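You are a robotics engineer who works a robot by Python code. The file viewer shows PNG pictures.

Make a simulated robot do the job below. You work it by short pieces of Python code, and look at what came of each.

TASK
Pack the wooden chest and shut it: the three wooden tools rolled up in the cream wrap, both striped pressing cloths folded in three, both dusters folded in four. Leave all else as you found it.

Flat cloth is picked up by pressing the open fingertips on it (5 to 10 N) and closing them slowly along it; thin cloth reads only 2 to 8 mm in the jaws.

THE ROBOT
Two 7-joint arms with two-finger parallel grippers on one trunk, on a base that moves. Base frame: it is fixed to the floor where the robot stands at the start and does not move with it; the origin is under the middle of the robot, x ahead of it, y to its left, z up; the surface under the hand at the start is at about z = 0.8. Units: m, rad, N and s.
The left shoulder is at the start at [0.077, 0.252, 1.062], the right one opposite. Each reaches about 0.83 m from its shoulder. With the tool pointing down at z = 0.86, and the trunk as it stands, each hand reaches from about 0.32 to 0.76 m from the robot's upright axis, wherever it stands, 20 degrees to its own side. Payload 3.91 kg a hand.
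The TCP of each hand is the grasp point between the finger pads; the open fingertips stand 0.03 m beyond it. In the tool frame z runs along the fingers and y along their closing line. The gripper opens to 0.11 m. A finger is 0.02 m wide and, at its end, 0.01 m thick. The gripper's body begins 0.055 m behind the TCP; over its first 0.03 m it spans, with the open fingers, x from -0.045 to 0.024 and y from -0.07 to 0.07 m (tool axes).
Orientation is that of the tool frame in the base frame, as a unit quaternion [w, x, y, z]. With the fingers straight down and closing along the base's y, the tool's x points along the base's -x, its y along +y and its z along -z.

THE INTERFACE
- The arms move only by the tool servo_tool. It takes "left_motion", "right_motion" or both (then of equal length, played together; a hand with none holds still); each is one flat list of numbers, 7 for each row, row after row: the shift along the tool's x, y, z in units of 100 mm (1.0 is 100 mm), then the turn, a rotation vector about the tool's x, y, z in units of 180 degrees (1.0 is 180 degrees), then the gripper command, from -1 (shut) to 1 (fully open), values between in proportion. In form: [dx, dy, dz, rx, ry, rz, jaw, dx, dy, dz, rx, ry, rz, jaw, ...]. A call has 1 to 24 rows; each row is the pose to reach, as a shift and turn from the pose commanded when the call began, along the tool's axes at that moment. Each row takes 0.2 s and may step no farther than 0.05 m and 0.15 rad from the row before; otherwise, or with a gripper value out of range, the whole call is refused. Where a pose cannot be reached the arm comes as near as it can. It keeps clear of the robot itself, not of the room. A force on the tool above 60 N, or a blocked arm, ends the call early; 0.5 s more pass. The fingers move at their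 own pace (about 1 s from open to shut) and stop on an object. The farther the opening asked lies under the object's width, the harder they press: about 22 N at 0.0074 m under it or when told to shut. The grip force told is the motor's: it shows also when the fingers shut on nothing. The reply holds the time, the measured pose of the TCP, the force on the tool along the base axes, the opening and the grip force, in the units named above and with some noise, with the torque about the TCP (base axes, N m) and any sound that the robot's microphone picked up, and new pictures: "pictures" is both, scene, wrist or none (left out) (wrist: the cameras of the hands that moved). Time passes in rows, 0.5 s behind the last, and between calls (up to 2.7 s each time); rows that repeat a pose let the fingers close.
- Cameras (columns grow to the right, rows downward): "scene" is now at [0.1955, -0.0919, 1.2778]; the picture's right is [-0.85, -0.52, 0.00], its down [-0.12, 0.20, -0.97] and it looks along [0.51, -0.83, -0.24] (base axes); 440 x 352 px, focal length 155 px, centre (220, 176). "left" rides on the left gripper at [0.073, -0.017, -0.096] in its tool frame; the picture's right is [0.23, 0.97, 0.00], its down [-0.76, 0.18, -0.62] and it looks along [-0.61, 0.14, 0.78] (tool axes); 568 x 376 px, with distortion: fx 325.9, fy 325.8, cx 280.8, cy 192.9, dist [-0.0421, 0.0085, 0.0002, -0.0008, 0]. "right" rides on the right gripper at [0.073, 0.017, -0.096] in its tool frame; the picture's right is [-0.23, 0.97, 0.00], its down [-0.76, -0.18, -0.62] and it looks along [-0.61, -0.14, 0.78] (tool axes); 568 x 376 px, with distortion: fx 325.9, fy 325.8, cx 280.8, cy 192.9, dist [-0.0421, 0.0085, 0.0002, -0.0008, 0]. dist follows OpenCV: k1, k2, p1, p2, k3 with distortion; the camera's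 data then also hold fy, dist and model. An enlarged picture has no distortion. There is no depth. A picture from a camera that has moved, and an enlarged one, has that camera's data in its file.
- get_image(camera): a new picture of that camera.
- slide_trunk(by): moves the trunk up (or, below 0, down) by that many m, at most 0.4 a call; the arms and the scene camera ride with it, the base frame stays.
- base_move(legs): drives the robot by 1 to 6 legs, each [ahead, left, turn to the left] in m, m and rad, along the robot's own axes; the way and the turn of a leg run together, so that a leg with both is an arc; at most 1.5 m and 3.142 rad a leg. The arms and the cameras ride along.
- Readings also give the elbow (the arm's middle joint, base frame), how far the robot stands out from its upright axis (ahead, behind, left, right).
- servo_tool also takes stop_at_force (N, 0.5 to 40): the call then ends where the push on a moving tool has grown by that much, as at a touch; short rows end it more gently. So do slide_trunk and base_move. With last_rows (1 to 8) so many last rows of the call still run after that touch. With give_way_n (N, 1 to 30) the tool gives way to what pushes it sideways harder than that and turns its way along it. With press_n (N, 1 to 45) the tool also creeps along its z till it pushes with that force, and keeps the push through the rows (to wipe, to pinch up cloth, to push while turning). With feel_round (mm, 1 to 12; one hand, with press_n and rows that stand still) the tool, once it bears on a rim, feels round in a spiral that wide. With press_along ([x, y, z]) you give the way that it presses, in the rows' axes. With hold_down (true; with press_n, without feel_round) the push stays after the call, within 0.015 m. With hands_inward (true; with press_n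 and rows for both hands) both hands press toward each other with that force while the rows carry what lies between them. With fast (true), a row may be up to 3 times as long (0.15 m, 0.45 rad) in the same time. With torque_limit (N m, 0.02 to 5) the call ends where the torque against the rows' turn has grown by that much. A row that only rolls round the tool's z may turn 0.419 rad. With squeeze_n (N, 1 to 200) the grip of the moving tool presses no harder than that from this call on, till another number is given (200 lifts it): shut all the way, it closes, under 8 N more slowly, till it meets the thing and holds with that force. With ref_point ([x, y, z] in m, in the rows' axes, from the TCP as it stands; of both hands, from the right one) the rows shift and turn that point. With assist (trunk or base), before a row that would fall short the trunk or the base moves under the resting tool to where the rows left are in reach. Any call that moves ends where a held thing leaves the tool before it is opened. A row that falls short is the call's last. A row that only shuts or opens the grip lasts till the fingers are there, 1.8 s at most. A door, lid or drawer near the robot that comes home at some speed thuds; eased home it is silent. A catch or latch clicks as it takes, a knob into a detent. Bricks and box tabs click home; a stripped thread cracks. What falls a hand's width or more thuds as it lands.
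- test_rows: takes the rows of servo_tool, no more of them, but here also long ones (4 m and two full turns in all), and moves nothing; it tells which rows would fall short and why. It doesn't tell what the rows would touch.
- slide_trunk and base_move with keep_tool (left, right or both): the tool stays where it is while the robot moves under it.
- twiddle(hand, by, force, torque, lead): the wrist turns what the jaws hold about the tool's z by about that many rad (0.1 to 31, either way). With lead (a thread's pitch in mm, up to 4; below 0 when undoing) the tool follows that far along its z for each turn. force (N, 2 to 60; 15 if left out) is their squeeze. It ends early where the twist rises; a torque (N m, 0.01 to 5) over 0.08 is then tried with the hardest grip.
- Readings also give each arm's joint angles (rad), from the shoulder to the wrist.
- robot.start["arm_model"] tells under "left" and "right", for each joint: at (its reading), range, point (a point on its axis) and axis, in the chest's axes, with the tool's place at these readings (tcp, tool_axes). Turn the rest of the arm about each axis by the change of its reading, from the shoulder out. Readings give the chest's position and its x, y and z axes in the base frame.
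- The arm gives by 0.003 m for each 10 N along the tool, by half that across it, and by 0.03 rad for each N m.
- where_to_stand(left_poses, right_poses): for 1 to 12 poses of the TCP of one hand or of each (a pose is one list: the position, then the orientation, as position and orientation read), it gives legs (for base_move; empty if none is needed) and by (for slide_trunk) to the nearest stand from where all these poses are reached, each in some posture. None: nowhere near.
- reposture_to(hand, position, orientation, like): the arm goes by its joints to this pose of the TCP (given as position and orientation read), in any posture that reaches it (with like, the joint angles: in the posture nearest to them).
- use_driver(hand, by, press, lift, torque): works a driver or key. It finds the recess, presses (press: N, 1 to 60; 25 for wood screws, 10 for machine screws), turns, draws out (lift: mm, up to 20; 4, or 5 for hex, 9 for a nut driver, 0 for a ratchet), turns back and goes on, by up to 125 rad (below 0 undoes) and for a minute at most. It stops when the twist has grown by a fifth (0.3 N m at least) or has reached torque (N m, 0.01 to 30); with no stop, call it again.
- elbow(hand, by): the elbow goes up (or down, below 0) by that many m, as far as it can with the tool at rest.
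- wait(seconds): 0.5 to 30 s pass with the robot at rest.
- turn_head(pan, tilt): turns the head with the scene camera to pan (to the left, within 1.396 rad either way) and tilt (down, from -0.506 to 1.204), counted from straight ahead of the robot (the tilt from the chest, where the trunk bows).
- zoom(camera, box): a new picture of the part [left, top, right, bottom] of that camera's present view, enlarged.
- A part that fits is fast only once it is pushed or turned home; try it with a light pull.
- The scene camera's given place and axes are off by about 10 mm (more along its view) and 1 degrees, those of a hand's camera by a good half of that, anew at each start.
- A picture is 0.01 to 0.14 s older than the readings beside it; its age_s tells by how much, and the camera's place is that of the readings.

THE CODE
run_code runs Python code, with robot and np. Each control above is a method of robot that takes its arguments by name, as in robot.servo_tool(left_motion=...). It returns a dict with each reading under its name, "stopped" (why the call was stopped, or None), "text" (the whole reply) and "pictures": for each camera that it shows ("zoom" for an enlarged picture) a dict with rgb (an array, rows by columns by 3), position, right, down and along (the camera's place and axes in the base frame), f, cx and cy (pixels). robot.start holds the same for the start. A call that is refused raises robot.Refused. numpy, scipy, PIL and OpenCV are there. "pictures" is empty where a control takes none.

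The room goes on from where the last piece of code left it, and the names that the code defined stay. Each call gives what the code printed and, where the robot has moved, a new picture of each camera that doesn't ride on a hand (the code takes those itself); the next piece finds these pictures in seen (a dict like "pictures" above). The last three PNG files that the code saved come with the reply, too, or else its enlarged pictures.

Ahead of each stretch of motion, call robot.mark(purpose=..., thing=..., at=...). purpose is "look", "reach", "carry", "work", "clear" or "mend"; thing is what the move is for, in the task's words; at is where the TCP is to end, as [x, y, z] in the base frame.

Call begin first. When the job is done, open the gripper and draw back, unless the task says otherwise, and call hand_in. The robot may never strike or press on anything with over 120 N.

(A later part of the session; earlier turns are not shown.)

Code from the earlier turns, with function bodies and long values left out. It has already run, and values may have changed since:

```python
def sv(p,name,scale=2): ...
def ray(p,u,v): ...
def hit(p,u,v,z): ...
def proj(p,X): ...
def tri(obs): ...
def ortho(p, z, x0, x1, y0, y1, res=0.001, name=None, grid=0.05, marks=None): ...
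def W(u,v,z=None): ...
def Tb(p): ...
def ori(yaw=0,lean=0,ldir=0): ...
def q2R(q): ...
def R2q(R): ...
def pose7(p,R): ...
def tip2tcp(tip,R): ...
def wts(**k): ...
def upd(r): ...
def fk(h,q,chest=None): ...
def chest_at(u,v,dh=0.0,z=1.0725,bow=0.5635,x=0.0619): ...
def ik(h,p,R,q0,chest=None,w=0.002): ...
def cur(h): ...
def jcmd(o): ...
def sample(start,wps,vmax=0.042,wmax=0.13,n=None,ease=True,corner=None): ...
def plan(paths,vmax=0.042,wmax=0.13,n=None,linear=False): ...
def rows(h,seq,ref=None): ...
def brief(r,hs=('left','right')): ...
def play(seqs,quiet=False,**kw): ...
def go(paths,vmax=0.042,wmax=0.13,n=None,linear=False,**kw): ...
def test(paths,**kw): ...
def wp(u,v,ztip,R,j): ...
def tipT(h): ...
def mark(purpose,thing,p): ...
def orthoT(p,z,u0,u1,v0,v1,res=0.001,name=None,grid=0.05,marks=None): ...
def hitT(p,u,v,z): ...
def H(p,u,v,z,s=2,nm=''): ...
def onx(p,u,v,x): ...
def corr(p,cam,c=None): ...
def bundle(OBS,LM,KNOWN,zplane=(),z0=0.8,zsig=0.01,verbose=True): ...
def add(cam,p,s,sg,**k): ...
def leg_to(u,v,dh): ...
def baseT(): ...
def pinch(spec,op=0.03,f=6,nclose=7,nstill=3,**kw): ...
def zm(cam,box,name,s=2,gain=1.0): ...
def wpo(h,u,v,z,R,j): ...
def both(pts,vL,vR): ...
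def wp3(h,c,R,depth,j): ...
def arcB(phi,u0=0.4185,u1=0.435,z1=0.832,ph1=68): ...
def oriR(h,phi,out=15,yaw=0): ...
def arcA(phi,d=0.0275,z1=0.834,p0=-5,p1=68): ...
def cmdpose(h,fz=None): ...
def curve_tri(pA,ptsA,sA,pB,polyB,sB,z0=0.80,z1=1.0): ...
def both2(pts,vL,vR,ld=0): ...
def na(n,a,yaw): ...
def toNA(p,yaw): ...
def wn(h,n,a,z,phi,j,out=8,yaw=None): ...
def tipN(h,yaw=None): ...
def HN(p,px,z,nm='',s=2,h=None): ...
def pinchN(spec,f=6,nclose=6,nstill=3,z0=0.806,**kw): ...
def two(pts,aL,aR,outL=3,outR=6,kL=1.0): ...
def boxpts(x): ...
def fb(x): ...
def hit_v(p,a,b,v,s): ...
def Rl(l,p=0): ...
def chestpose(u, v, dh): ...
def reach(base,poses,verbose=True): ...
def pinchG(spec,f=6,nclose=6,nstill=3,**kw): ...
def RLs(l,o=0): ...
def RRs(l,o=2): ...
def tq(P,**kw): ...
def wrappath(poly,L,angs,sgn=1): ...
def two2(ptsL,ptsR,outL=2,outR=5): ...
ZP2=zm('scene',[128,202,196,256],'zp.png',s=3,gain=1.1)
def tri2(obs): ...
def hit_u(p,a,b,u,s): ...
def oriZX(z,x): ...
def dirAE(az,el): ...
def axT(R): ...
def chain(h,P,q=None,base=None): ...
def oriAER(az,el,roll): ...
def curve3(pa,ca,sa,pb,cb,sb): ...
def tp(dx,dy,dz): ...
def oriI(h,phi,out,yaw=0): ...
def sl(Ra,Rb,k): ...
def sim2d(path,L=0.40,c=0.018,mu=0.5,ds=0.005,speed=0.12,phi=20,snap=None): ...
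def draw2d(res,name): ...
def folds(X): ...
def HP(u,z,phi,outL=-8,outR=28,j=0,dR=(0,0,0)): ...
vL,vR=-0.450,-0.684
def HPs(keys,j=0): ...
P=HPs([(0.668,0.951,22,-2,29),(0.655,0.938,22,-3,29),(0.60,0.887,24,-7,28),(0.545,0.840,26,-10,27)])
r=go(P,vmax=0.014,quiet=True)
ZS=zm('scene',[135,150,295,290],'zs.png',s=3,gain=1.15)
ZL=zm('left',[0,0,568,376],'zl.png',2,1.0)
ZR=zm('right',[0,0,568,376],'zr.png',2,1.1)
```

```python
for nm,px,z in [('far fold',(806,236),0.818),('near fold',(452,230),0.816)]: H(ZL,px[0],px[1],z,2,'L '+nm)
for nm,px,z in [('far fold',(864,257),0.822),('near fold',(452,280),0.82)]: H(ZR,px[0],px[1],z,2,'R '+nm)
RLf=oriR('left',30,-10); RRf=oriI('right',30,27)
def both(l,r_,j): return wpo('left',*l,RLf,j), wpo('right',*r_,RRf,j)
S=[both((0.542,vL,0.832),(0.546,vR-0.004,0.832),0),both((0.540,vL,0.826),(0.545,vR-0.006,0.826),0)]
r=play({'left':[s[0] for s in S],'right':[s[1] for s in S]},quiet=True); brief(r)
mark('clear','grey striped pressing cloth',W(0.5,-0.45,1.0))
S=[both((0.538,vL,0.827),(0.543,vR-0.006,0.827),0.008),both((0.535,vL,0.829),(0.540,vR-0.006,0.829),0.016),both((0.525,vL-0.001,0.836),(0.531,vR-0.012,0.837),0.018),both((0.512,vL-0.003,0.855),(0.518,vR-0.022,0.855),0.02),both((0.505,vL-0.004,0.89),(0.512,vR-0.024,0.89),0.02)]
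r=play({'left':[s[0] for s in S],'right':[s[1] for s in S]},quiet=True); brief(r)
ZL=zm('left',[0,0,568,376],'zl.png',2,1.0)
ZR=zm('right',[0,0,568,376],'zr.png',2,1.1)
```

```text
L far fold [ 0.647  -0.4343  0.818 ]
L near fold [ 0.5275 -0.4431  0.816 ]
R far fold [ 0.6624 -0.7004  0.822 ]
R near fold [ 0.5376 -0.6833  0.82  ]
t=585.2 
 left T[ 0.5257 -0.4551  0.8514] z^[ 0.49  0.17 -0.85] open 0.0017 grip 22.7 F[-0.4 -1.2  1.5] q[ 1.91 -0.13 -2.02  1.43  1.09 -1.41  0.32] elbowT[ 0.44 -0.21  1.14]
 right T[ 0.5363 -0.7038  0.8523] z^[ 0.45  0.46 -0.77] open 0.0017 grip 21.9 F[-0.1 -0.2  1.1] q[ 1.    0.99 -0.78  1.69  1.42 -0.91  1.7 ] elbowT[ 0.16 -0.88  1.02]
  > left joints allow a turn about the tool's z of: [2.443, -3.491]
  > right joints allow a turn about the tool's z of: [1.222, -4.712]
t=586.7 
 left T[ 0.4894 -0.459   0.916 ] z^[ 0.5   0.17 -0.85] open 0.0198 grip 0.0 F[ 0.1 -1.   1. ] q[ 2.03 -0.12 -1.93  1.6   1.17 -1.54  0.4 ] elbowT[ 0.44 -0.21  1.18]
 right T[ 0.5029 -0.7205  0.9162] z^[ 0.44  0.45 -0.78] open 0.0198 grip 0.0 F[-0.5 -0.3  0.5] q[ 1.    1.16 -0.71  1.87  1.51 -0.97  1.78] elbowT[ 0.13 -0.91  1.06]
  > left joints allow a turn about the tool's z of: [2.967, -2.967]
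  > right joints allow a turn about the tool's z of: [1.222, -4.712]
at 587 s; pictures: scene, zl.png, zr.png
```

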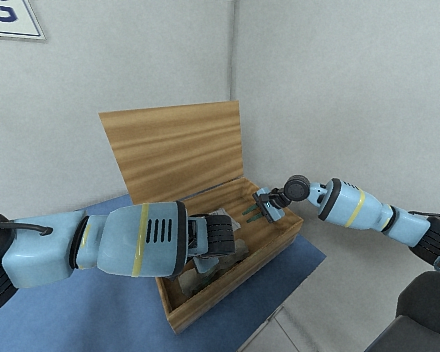

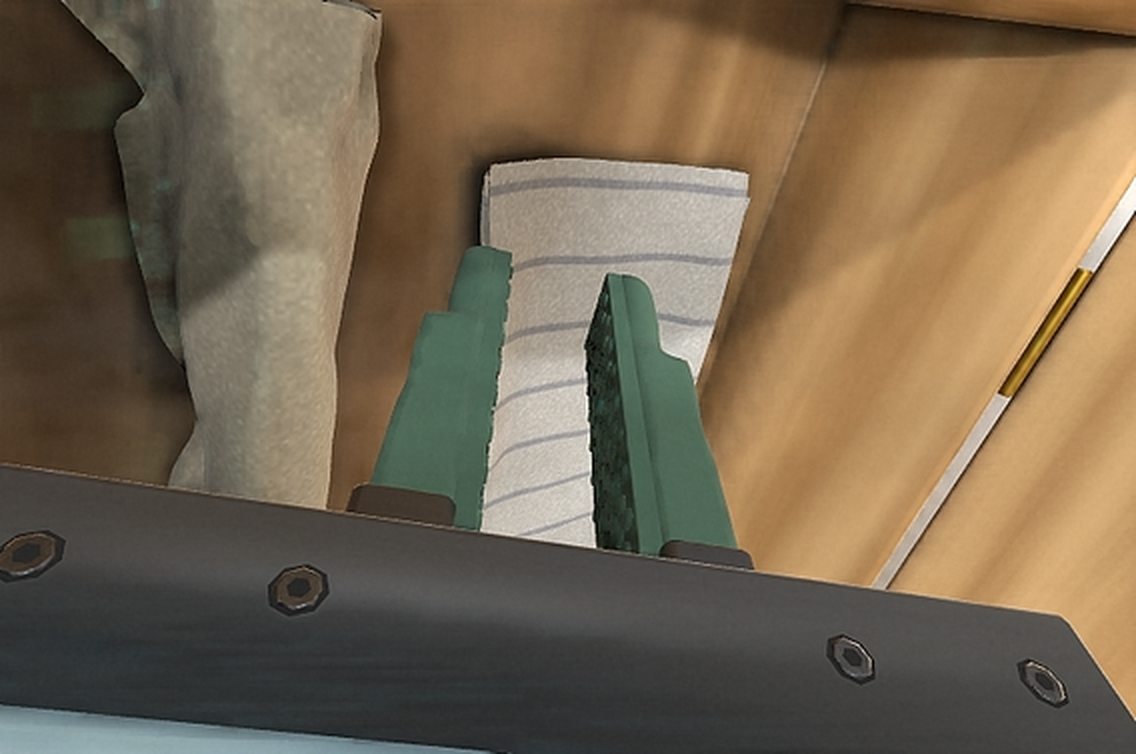

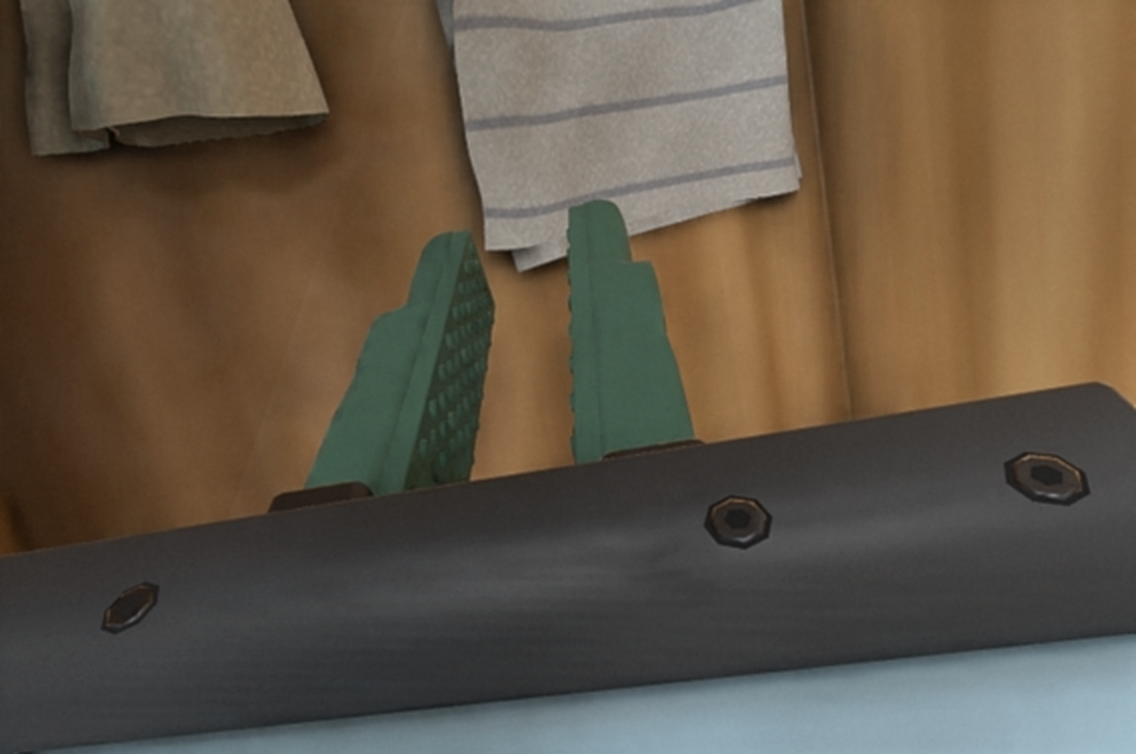

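```python
P={'left':[wp(0.51,-0.445,0.95,oriR('left',28,-3),0.02),wp(0.52,-0.36,0.995,ori(-65,26,170),0.025),wp(0.53,-0.20,1.0,ori(-30,28,170),0.03)],
   'right':[wp(0.525,-0.68,0.95,oriI('right',28,20),0.02),wp(0.52,-0.63,0.995,ori(-60,26,200),0.025),wp(0.50,-0.57,1.0,ori(-25,28,185),0.03)]}
t=test(P,wmax=0.14)
r=go(P,wmax=0.14,quiet=True); brief(r)
ZS=zm('scene',[150,185,270,285],'zs.png',s=3,gain=1.2)
```

```text
N 10 every row is in reach
t=589.5 
 left T[ 0.5161 -0.1976  1.0265] z^[ 0.46 -0.08 -0.88] open 0.0296 grip 0.0 F[ 1.3 -2.  -2.3] q[ 2.09  0.93 -1.66  2.29  1.17 -1.42  1.01] elbowT[0.37 0.12 1.2 ]
 right T[ 0.486  -0.5723  1.0268] z^[ 0.47  0.04 -0.88] open 0.0298 grip 0.0 F[-0.7  0.1  0.6] q[ 1.56  0.78 -1.06  2.22  1.03 -1.68  1.56] elbowT[ 0.27 -0.84  1.09]
  > left joints allow a turn about the tool's z of: [4.189, -2.094]
  > right joints allow a turn about the tool's z of: [1.571, -4.712]
at 589 s; pictures: scene, zs.png
```

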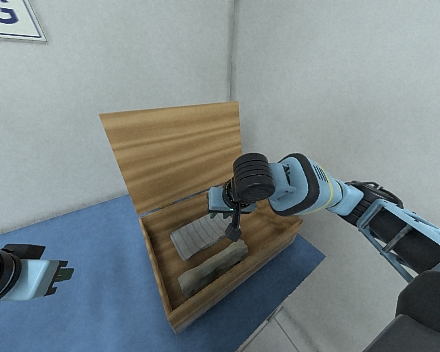

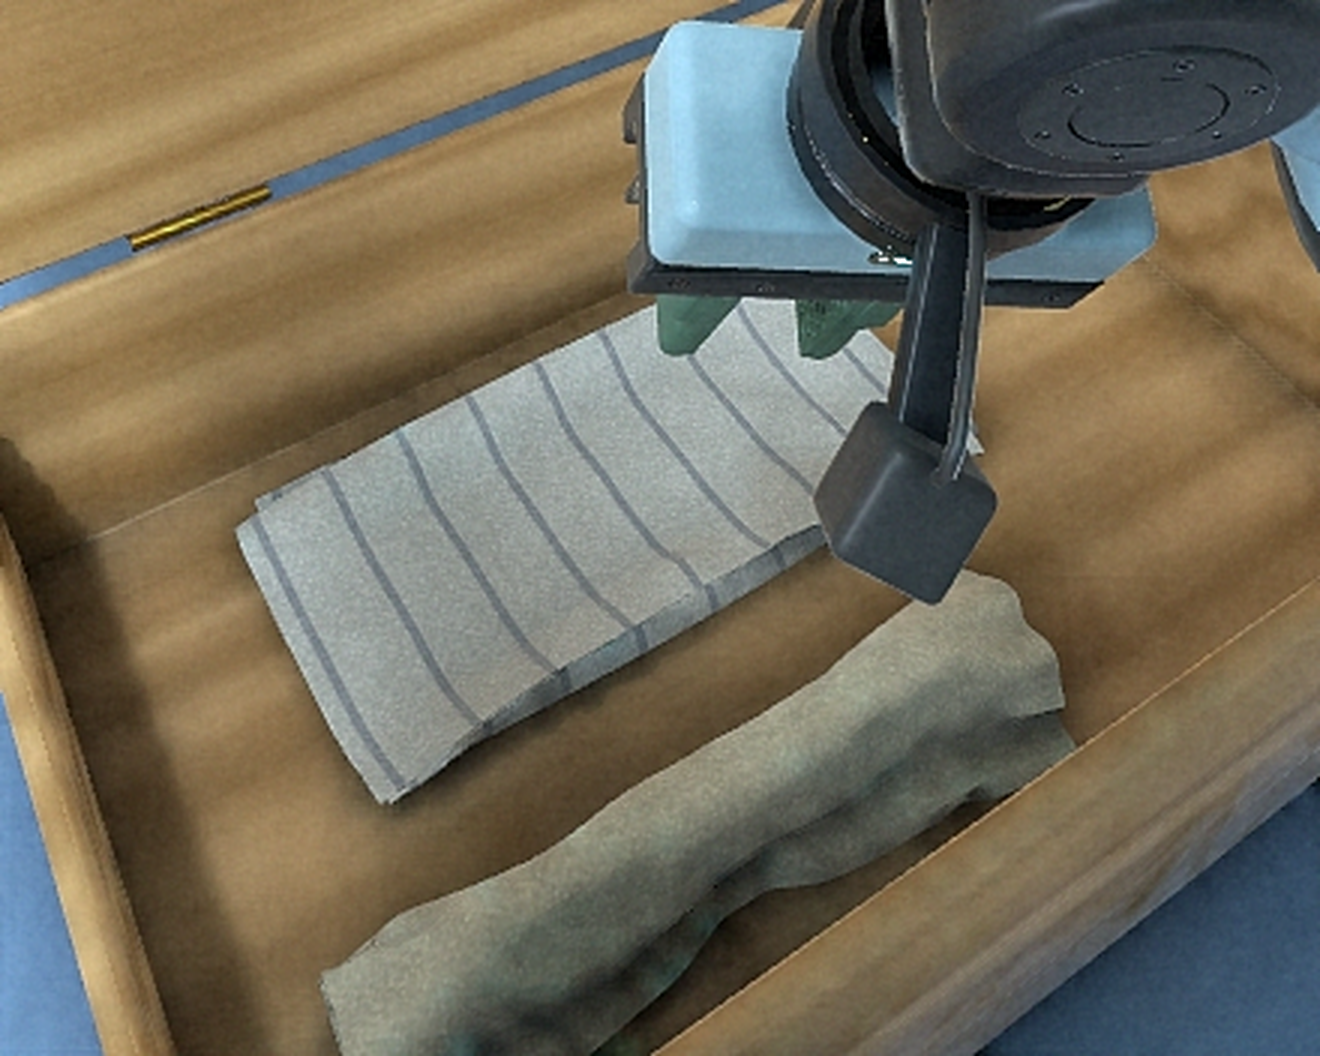

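```python
mark('reach','pink striped pressing cloth',W(0.5,0.3,1.03))
lg=leg_to(0.040,0.48,0); print(lg)
r=upd(robot.base_move(legs=[lg])); print(r['stopped'],baseT())
r=upd(robot.turn_head(pan=0.0,tilt=0.45))
ZP3=zm('scene',[186,203,254,257],'zp.png',s=3,gain=1.15)
print(tipT('left'),tipT('right'))
```

```text
[-0.048742366496449085, 0.8203561091497663, 0.12323108704458405]
None (array([0.047, 0.477]), -0.9)
[0.51931221 0.67111757 0.99984039] [0.53055524 0.29887336 1.00004541]
at 598 s; pictures: scene, zp.png
```

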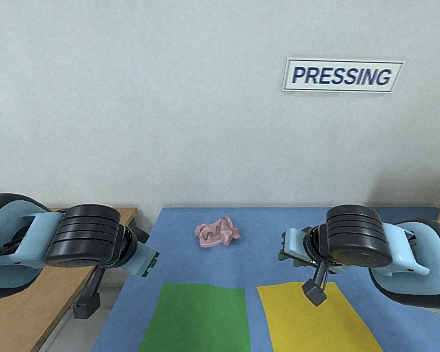

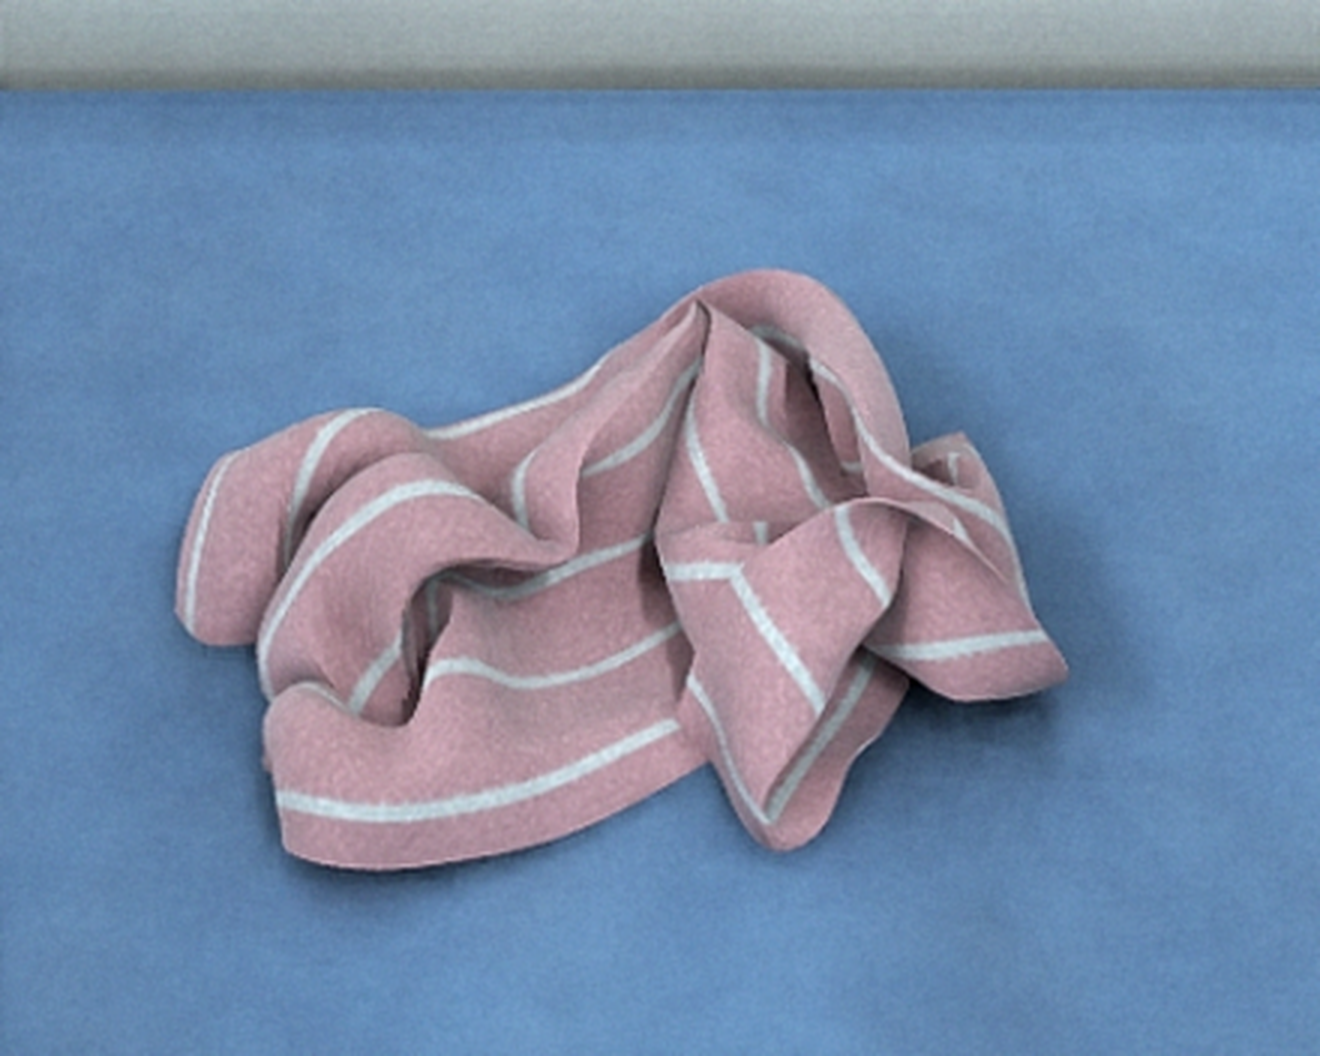

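```python
for nm,a,b in [('corner',(1072,415),(962,432)),('right pt',(1040,663),(1068,680)),('near beak',(705,822),(785,850)),('near left',(205,825),(290,852)),('peak',(812,283),(698,300)),('arch',(815,482),(845,503))]:
    print(nm,tri2([(ZP2,*a,3),(ZP3,*b,3)]))
ZR=zm('right',[0,0,568,376],'zr.png',2,1.1)
ZL=zm('left',[0,0,568,376],'zl.png',2,1.0)
ZP4=zm('scene',[222,216,252,246],'zp.png',s=2,gain=1.2)
```

```text
corner (array([0.8631, 0.3968, 0.7993]), [0.0005, 0.0005])
right pt (array([0.7678, 0.3821, 0.8125]), [0.0011, 0.0011])
near beak (array([0.7296, 0.4499, 0.8019]), [0.0006, 0.0006])
near left (array([0.726 , 0.5604, 0.8035]), [0.0014, 0.0014])
peak (array([0.8794, 0.4672, 0.8288]), [0.0008, 0.0008])
arch (array([0.7841, 0.4352, 0.8515]), [0.0009, 0.0009])
at 598 s; pictures: zr.png, zl.png, zp.png
```

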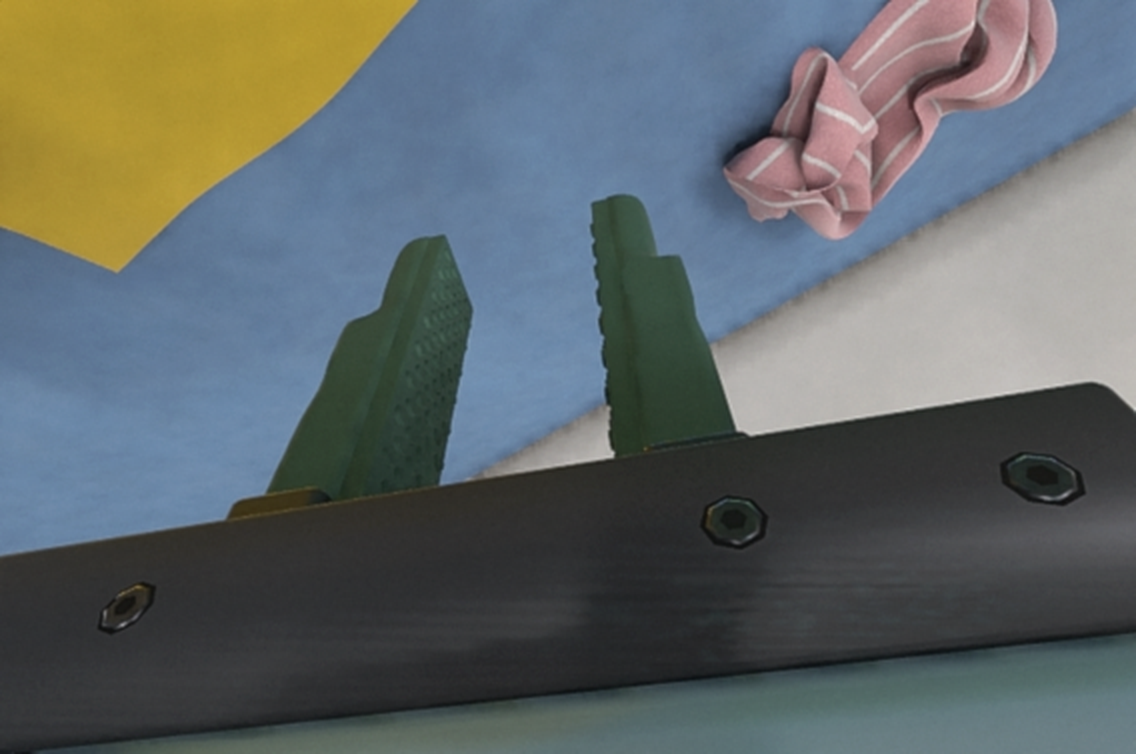

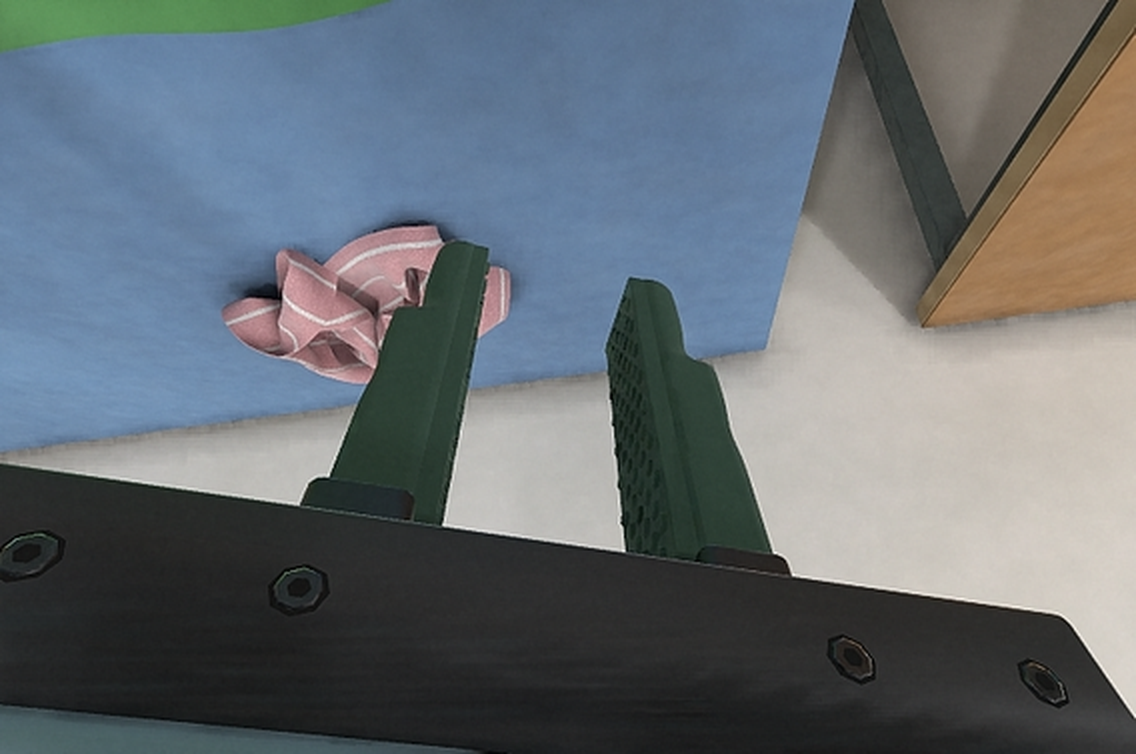

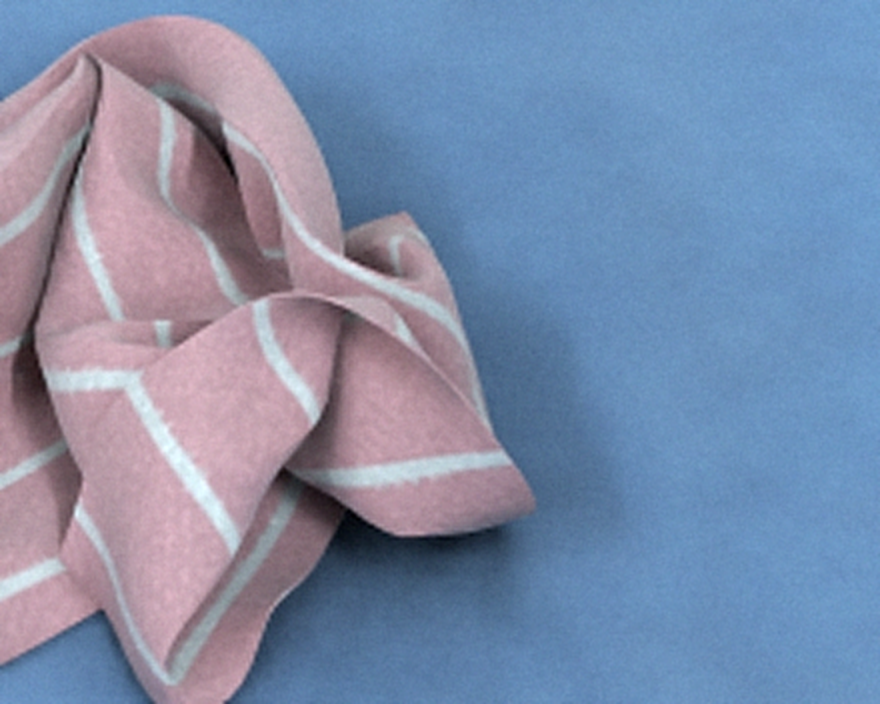

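```python
RPL=ori(-8,20,172)
PL_=[wp(0.62,0.62,0.95,ori(-18,25,172),0.04),wp(0.70,0.565,0.88,RPL,0.04),wp(0.728,0.556,0.84,RPL,0.04)]
PR_=[wp(0.545,0.29,1.0,ori(-5,32,200),0.04),wp(0.56,0.285,1.0,ori(15,40,220),0.045),wp(0.57,0.285,1.0,oriAER(60,-40,10),0.045)]
print(axT(PR_[1][1]),axT(PR_[2][1]))
t=test({'left':PL_+[wp(0.745,0.555,0.803,RPL,0.04)]})
mark('reach','pink striped pressing cloth',PL_[-1][0])
r=go({'left':PL_,'right':PR_},wmax=0.14,quiet=True); brief(r)
ZL=zm('left',[130,0,430,250],'zl.png',2,1.0)
```

```text
[[-0.8  -0.12 -0.58]
 [-0.33  0.9   0.27]
 [ 0.49  0.41 -0.77]] [[-0.47 -0.46 -0.75]
 [-0.8   0.59  0.13]
 [ 0.38  0.66 -0.64]]
N 8 every row is in reach
t=600.9 
 left T[0.718  0.5569 0.8684] z^[ 0.34 -0.05 -0.94] open 0.0397 grip 0.1 F[ 2.2 -1.3 -2.7] q[ 1.78  0.22 -1.67  1.01  1.24 -1.1   0.78] elbowT[0.43 0.77 1.11]
 right T[0.5586 0.2651 1.0194] z^[ 0.38  0.67 -0.64] open 0.0448 grip 0.0 F[0.2 0.  0.4] q[ 1.36  1.06 -0.93  1.98  1.59 -0.92 -0.14] elbowT[ 0.25 -0.06  1.09]
  > left joints allow a turn about the tool's z of: [3.665, -2.269]
  > right joints allow a turn about the tool's z of: [3.142, -2.793]
at 601 s; pictures: scene, zl.png
```

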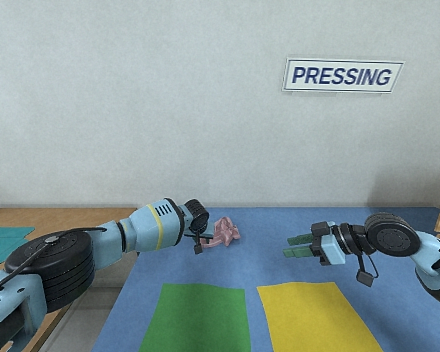

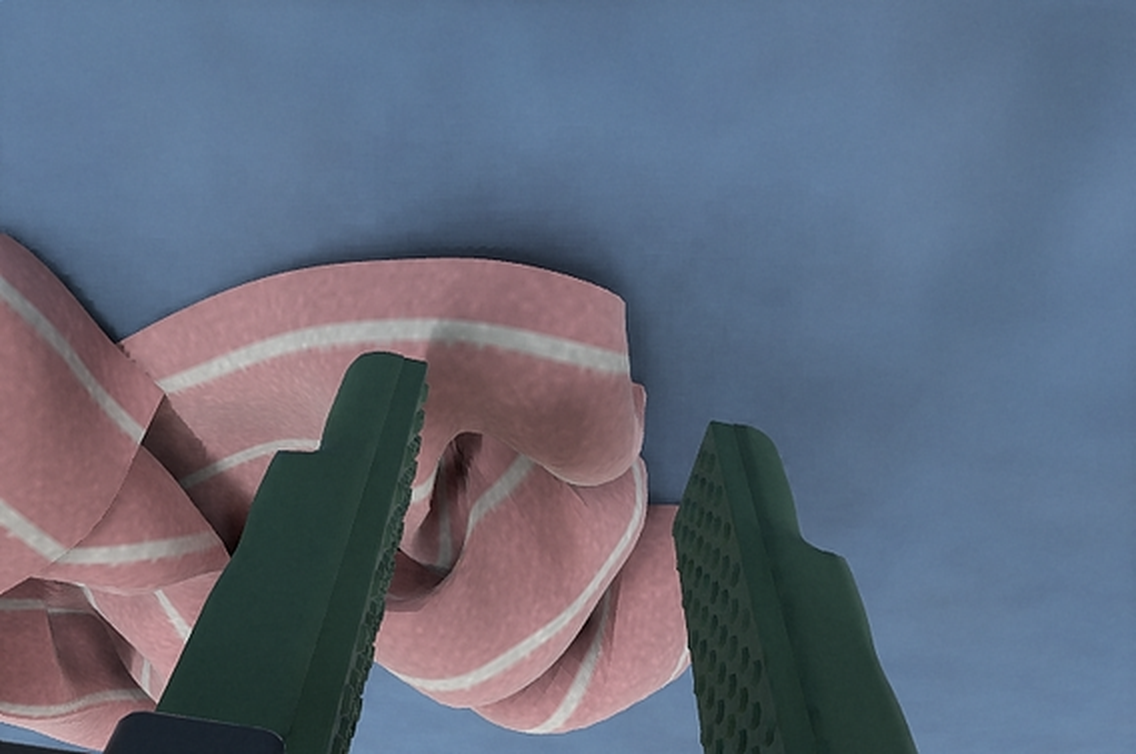

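```python
ZL2=zm('left',[250,70,340,170],'zl.png',2,1.1)
ZS=zm('scene',[190,228,215,253],'zs.png',s=2,gain=1.2)
for nm,px,z in [('pt',(625,300),0.803),('pt',(625,300),0.81),('side',(632,380),0.815),('edge',(450,258),0.803)]: H(ZL,px[0],px[1],z,2,nm)
print(tri2([(ZL,625,300,2),(ZP3,287,850,3)]),tri2([(ZL,628,365,2),(ZP3,278,800,3)]),tri2([(ZL,628,365,2),(ZP2,200,768,3),(ZP3,278,800,3)]))
```

```text
pt [0.7323 0.5644 0.803 ]
pt [0.7261 0.5639 0.81  ]
side [0.739 0.567 0.815]
edge [0.7275 0.5343 0.803 ]
(array([0.7386, 0.5637, 0.7935]), [0.002, 0.002]) (array([0.7245, 0.5635, 0.8248]), [0.0017, 0.0017]) (array([0.7353, 0.5646, 0.8117]), [0.0028, 0.0021, 0.0011])
at 601 s; pictures: zl.png, zs.png
```

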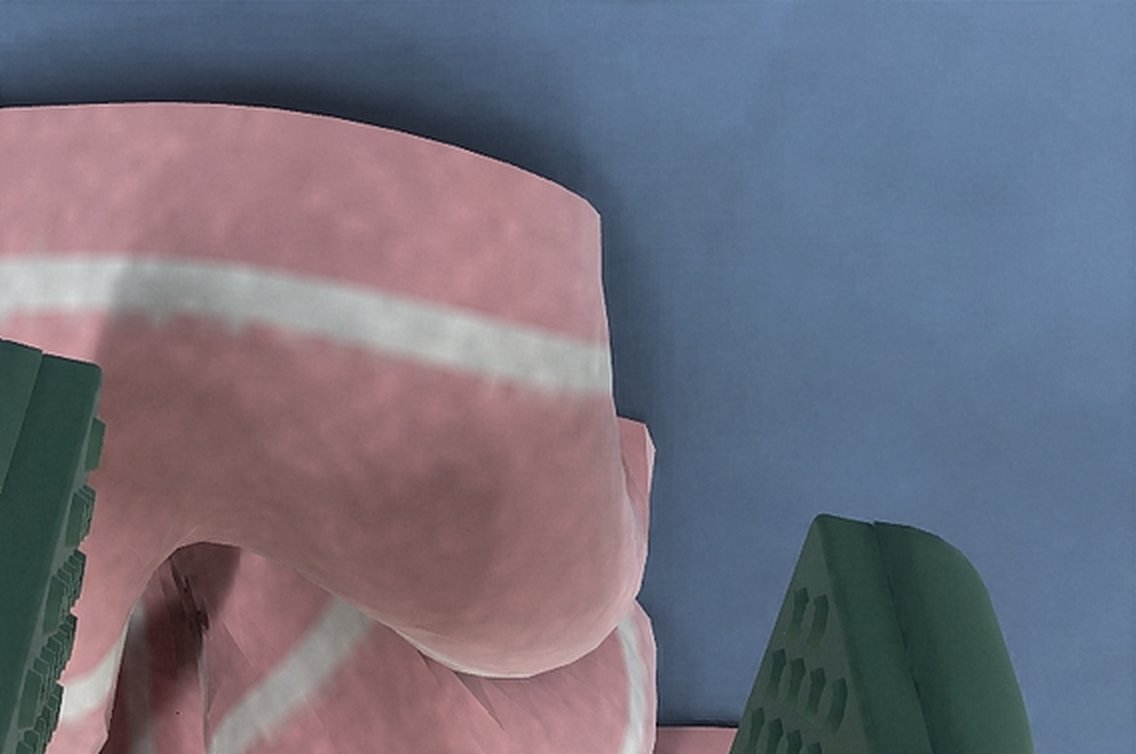

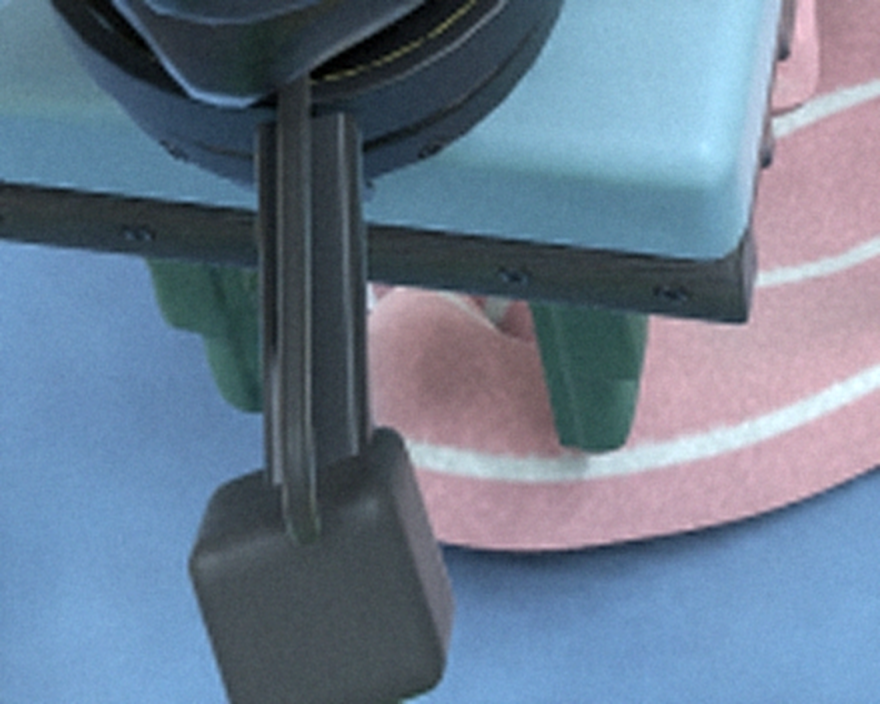

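```python
r=go({'left':[wp(0.738,0.553,0.822,RPL,0.04),wp(0.742,0.553,0.8075,RPL,0.04)]},vmax=0.012,quiet=True); brief(r,('left',))
r=play({'left':[wp(0.742,0.553,0.8075,RPL,j) for j in (0.03,0.02,0.01,0.0,0.0)]},quiet=True); brief(r,('left',))
ZL=zm('left',[130,0,430,250],'zl.png',2,1.0)
```

```text
t=602.1 
 left T[0.7315 0.5538 0.8362] z^[ 0.33 -0.05 -0.94] open 0.0397 grip 0.1 F[ 2.  -1.3 -3. ] q[ 1.71  0.13 -1.65  0.82  1.25 -1.04  0.67] elbowT[0.43 0.74 1.09]
  > left joints allow a turn about the tool's z of: [3.665, -2.443]
t=608.3 
 left T[0.7321 0.5553 0.8354] z^[ 0.34 -0.05 -0.94] open 0.0029 grip 6.9 F[ 2.2 -1.8 -2.1] q[ 1.71  0.14 -1.65  0.83  1.24 -1.03  0.66] elbowT[0.43 0.74 1.09]
  > left joints allow a turn about the tool's z of: [3.665, -2.443]
at 608 s; pictures: scene, zl.png
```

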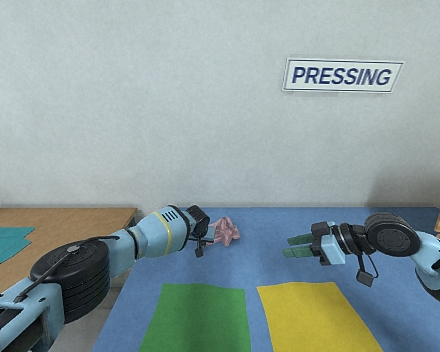

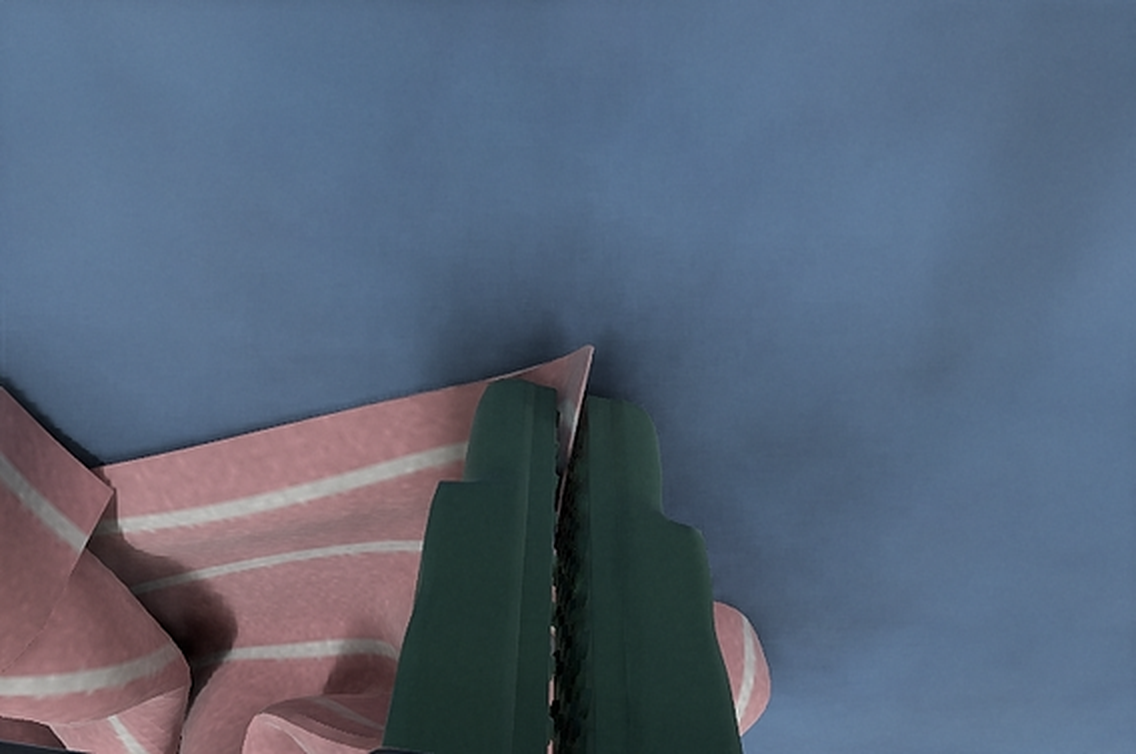

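```python
RL2=ori(35,36,165)
PL_=[wp(0.74,0.552,0.85,RPL,0),wp(0.73,0.545,0.96,ori(-2,24,170),0),wp(0.70,0.535,1.10,ori(10,29,168),0),wp(0.665,0.525,1.23,ori(25,33,166),0),wp(0.64,0.52,1.32,RL2,0)]
PR_=[wp(0.575,0.29,1.005,oriAER(62,-30,7),0.045),wp(0.575,0.32,1.015,oriAER(63,-10,3),0.045),wp(0.565,0.35,1.03,oriAER(62,12,0),0.045)]
mark('work','pink striped pressing cloth',PL_[-1][0])
t=test({'left':PL_,'right':PR_},vmax=0.035)
if 'every row' in t['text']:
    r=go({'left':PL_,'right':PR_},vmax=0.035,quiet=True); brief(r)
```

```text
N 15 every row is in reach
t=611.8 
 left T[0.6227 0.5242 1.3441] z^[ 0.57 -0.15 -0.81] open 0.0025 grip 6.5 F[ 3.3 -1.9 -5.4] q[ 2.45  0.27 -1.29  1.27  1.46 -1.66  1.65] elbowT[0.39 0.79 1.34]
 right T[0.5509 0.3239 1.0239] z^[0.46 0.86 0.2 ] open 0.0448 grip 0.0 F[-0.2  0.2  0.4] q[ 0.67  0.67 -0.41  1.9   2.28 -0.54 -1.41] elbowT[0.19 0.03 0.93]
  > left joints allow a turn about the tool's z of: [4.538, -1.396]
  > right joints allow a turn about the tool's z of: [4.887, -1.92]
at 612 s; pictures: scene
```

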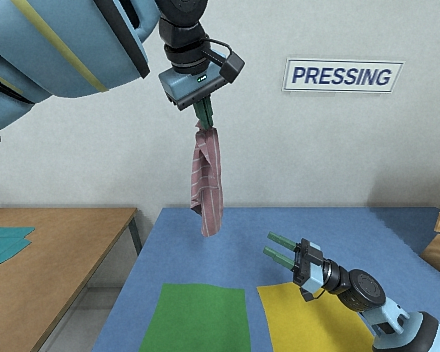

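```python
ZS=zm('scene',[140,110,290,260],'zs.png',s=3,gain=1.1)
ZL=zm('left',[0,0,568,376],'zl.png',2,1.0)
ZR=zm('right',[0,0,568,376],'zr.png',2,1.1)
```

```text
at 617 s; pictures: zs.png, zl.png, zr.png
```

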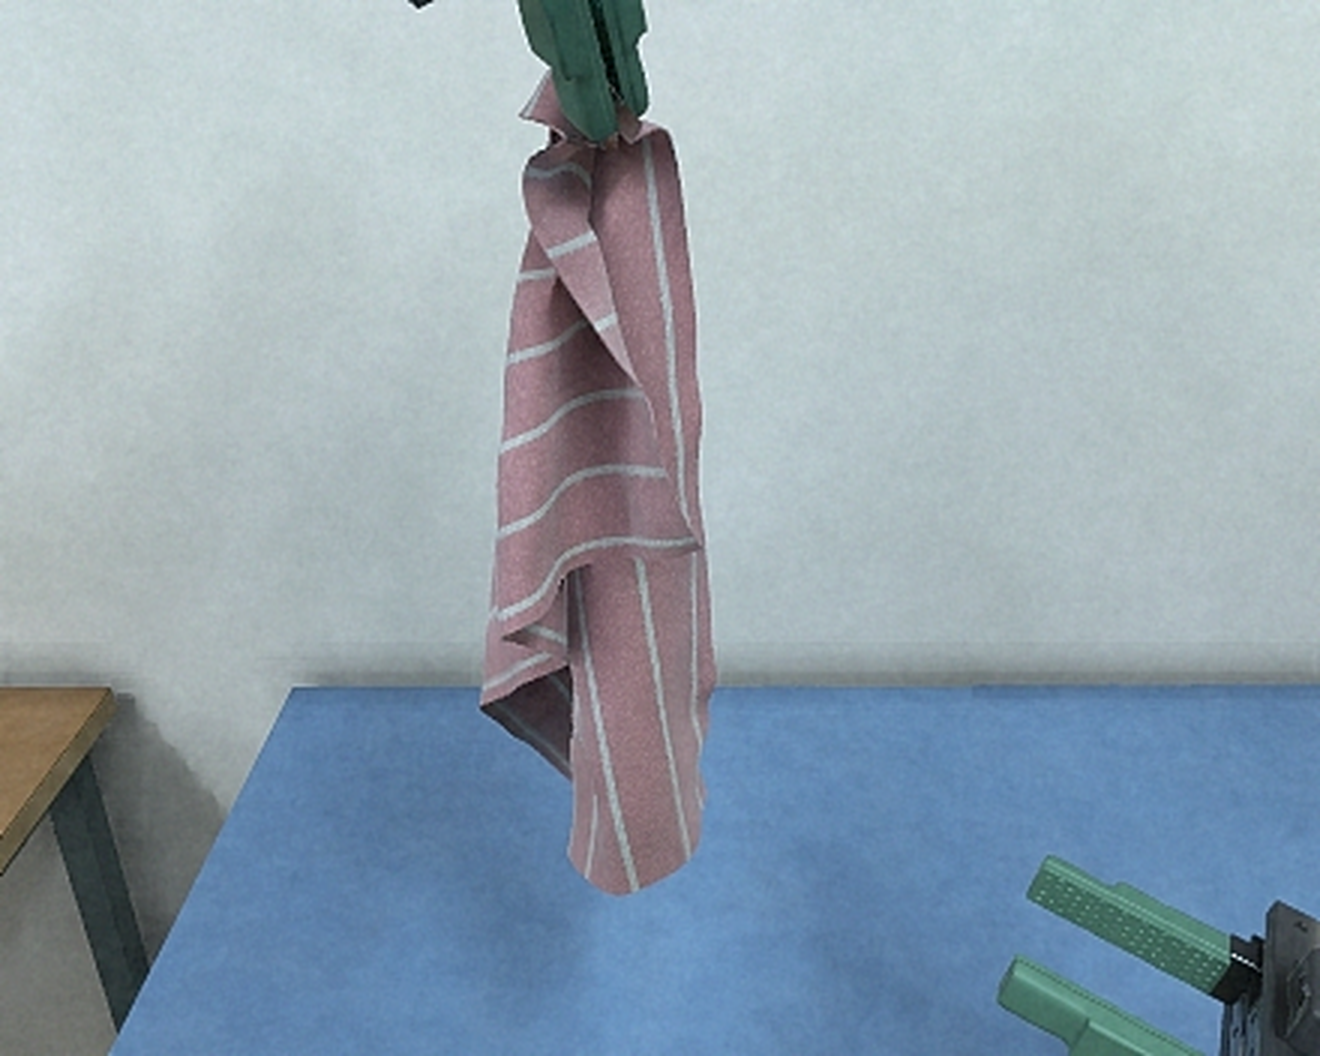

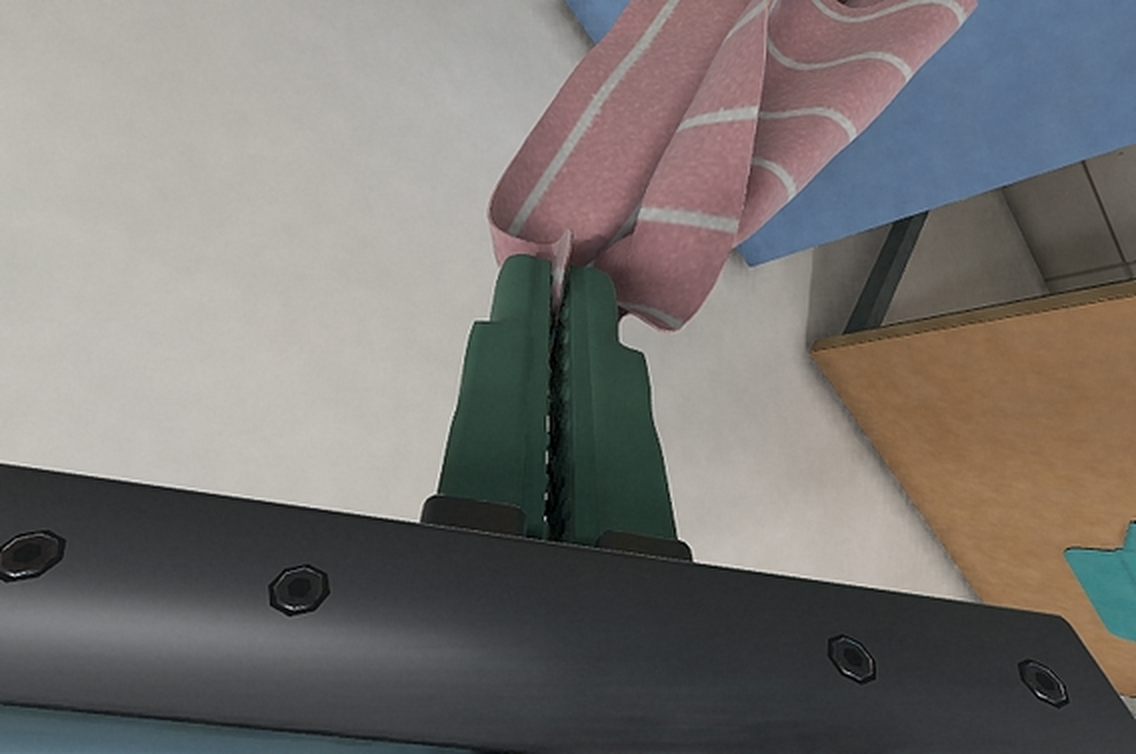

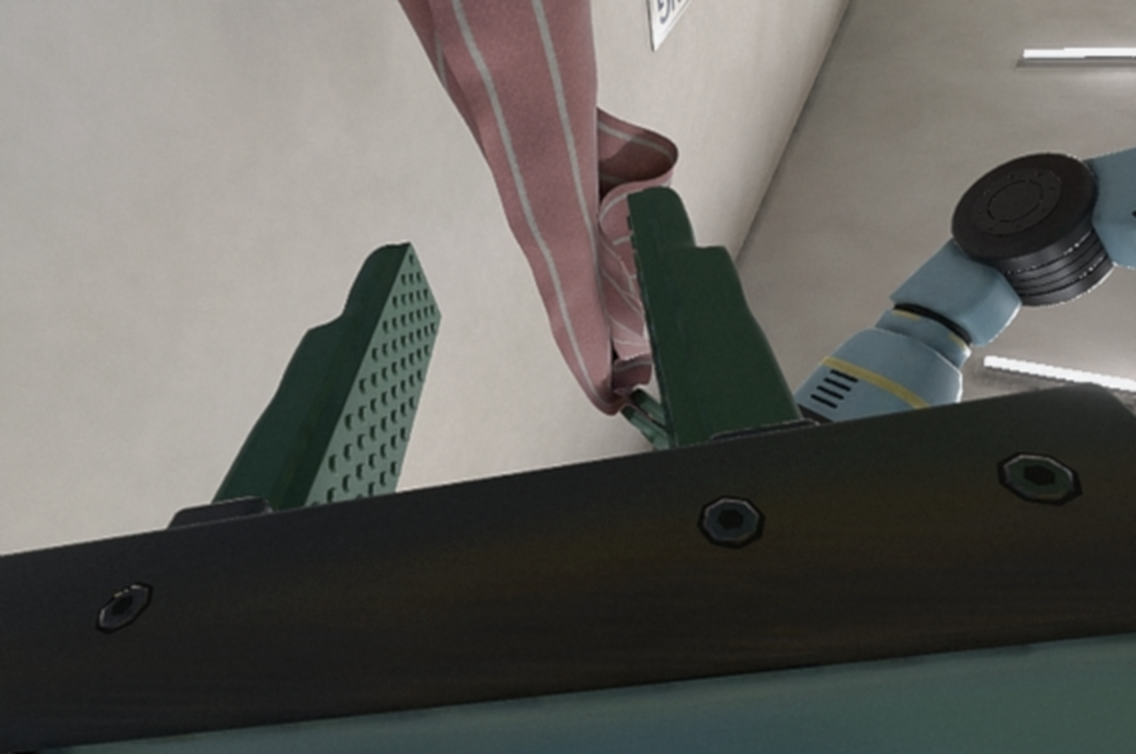

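```python
ZS=zm('scene',[185,165,235,215],'zs.png',s=2.5,gain=1.15)
ZR=zm('right',[260,50,360,170],'zr.png',2,1.3)
ZL=zm('left',[300,0,500,100],'zl.png',2,1.0)
```

```text
at 617 s; pictures: zs.png, zr.png, zl.png
```

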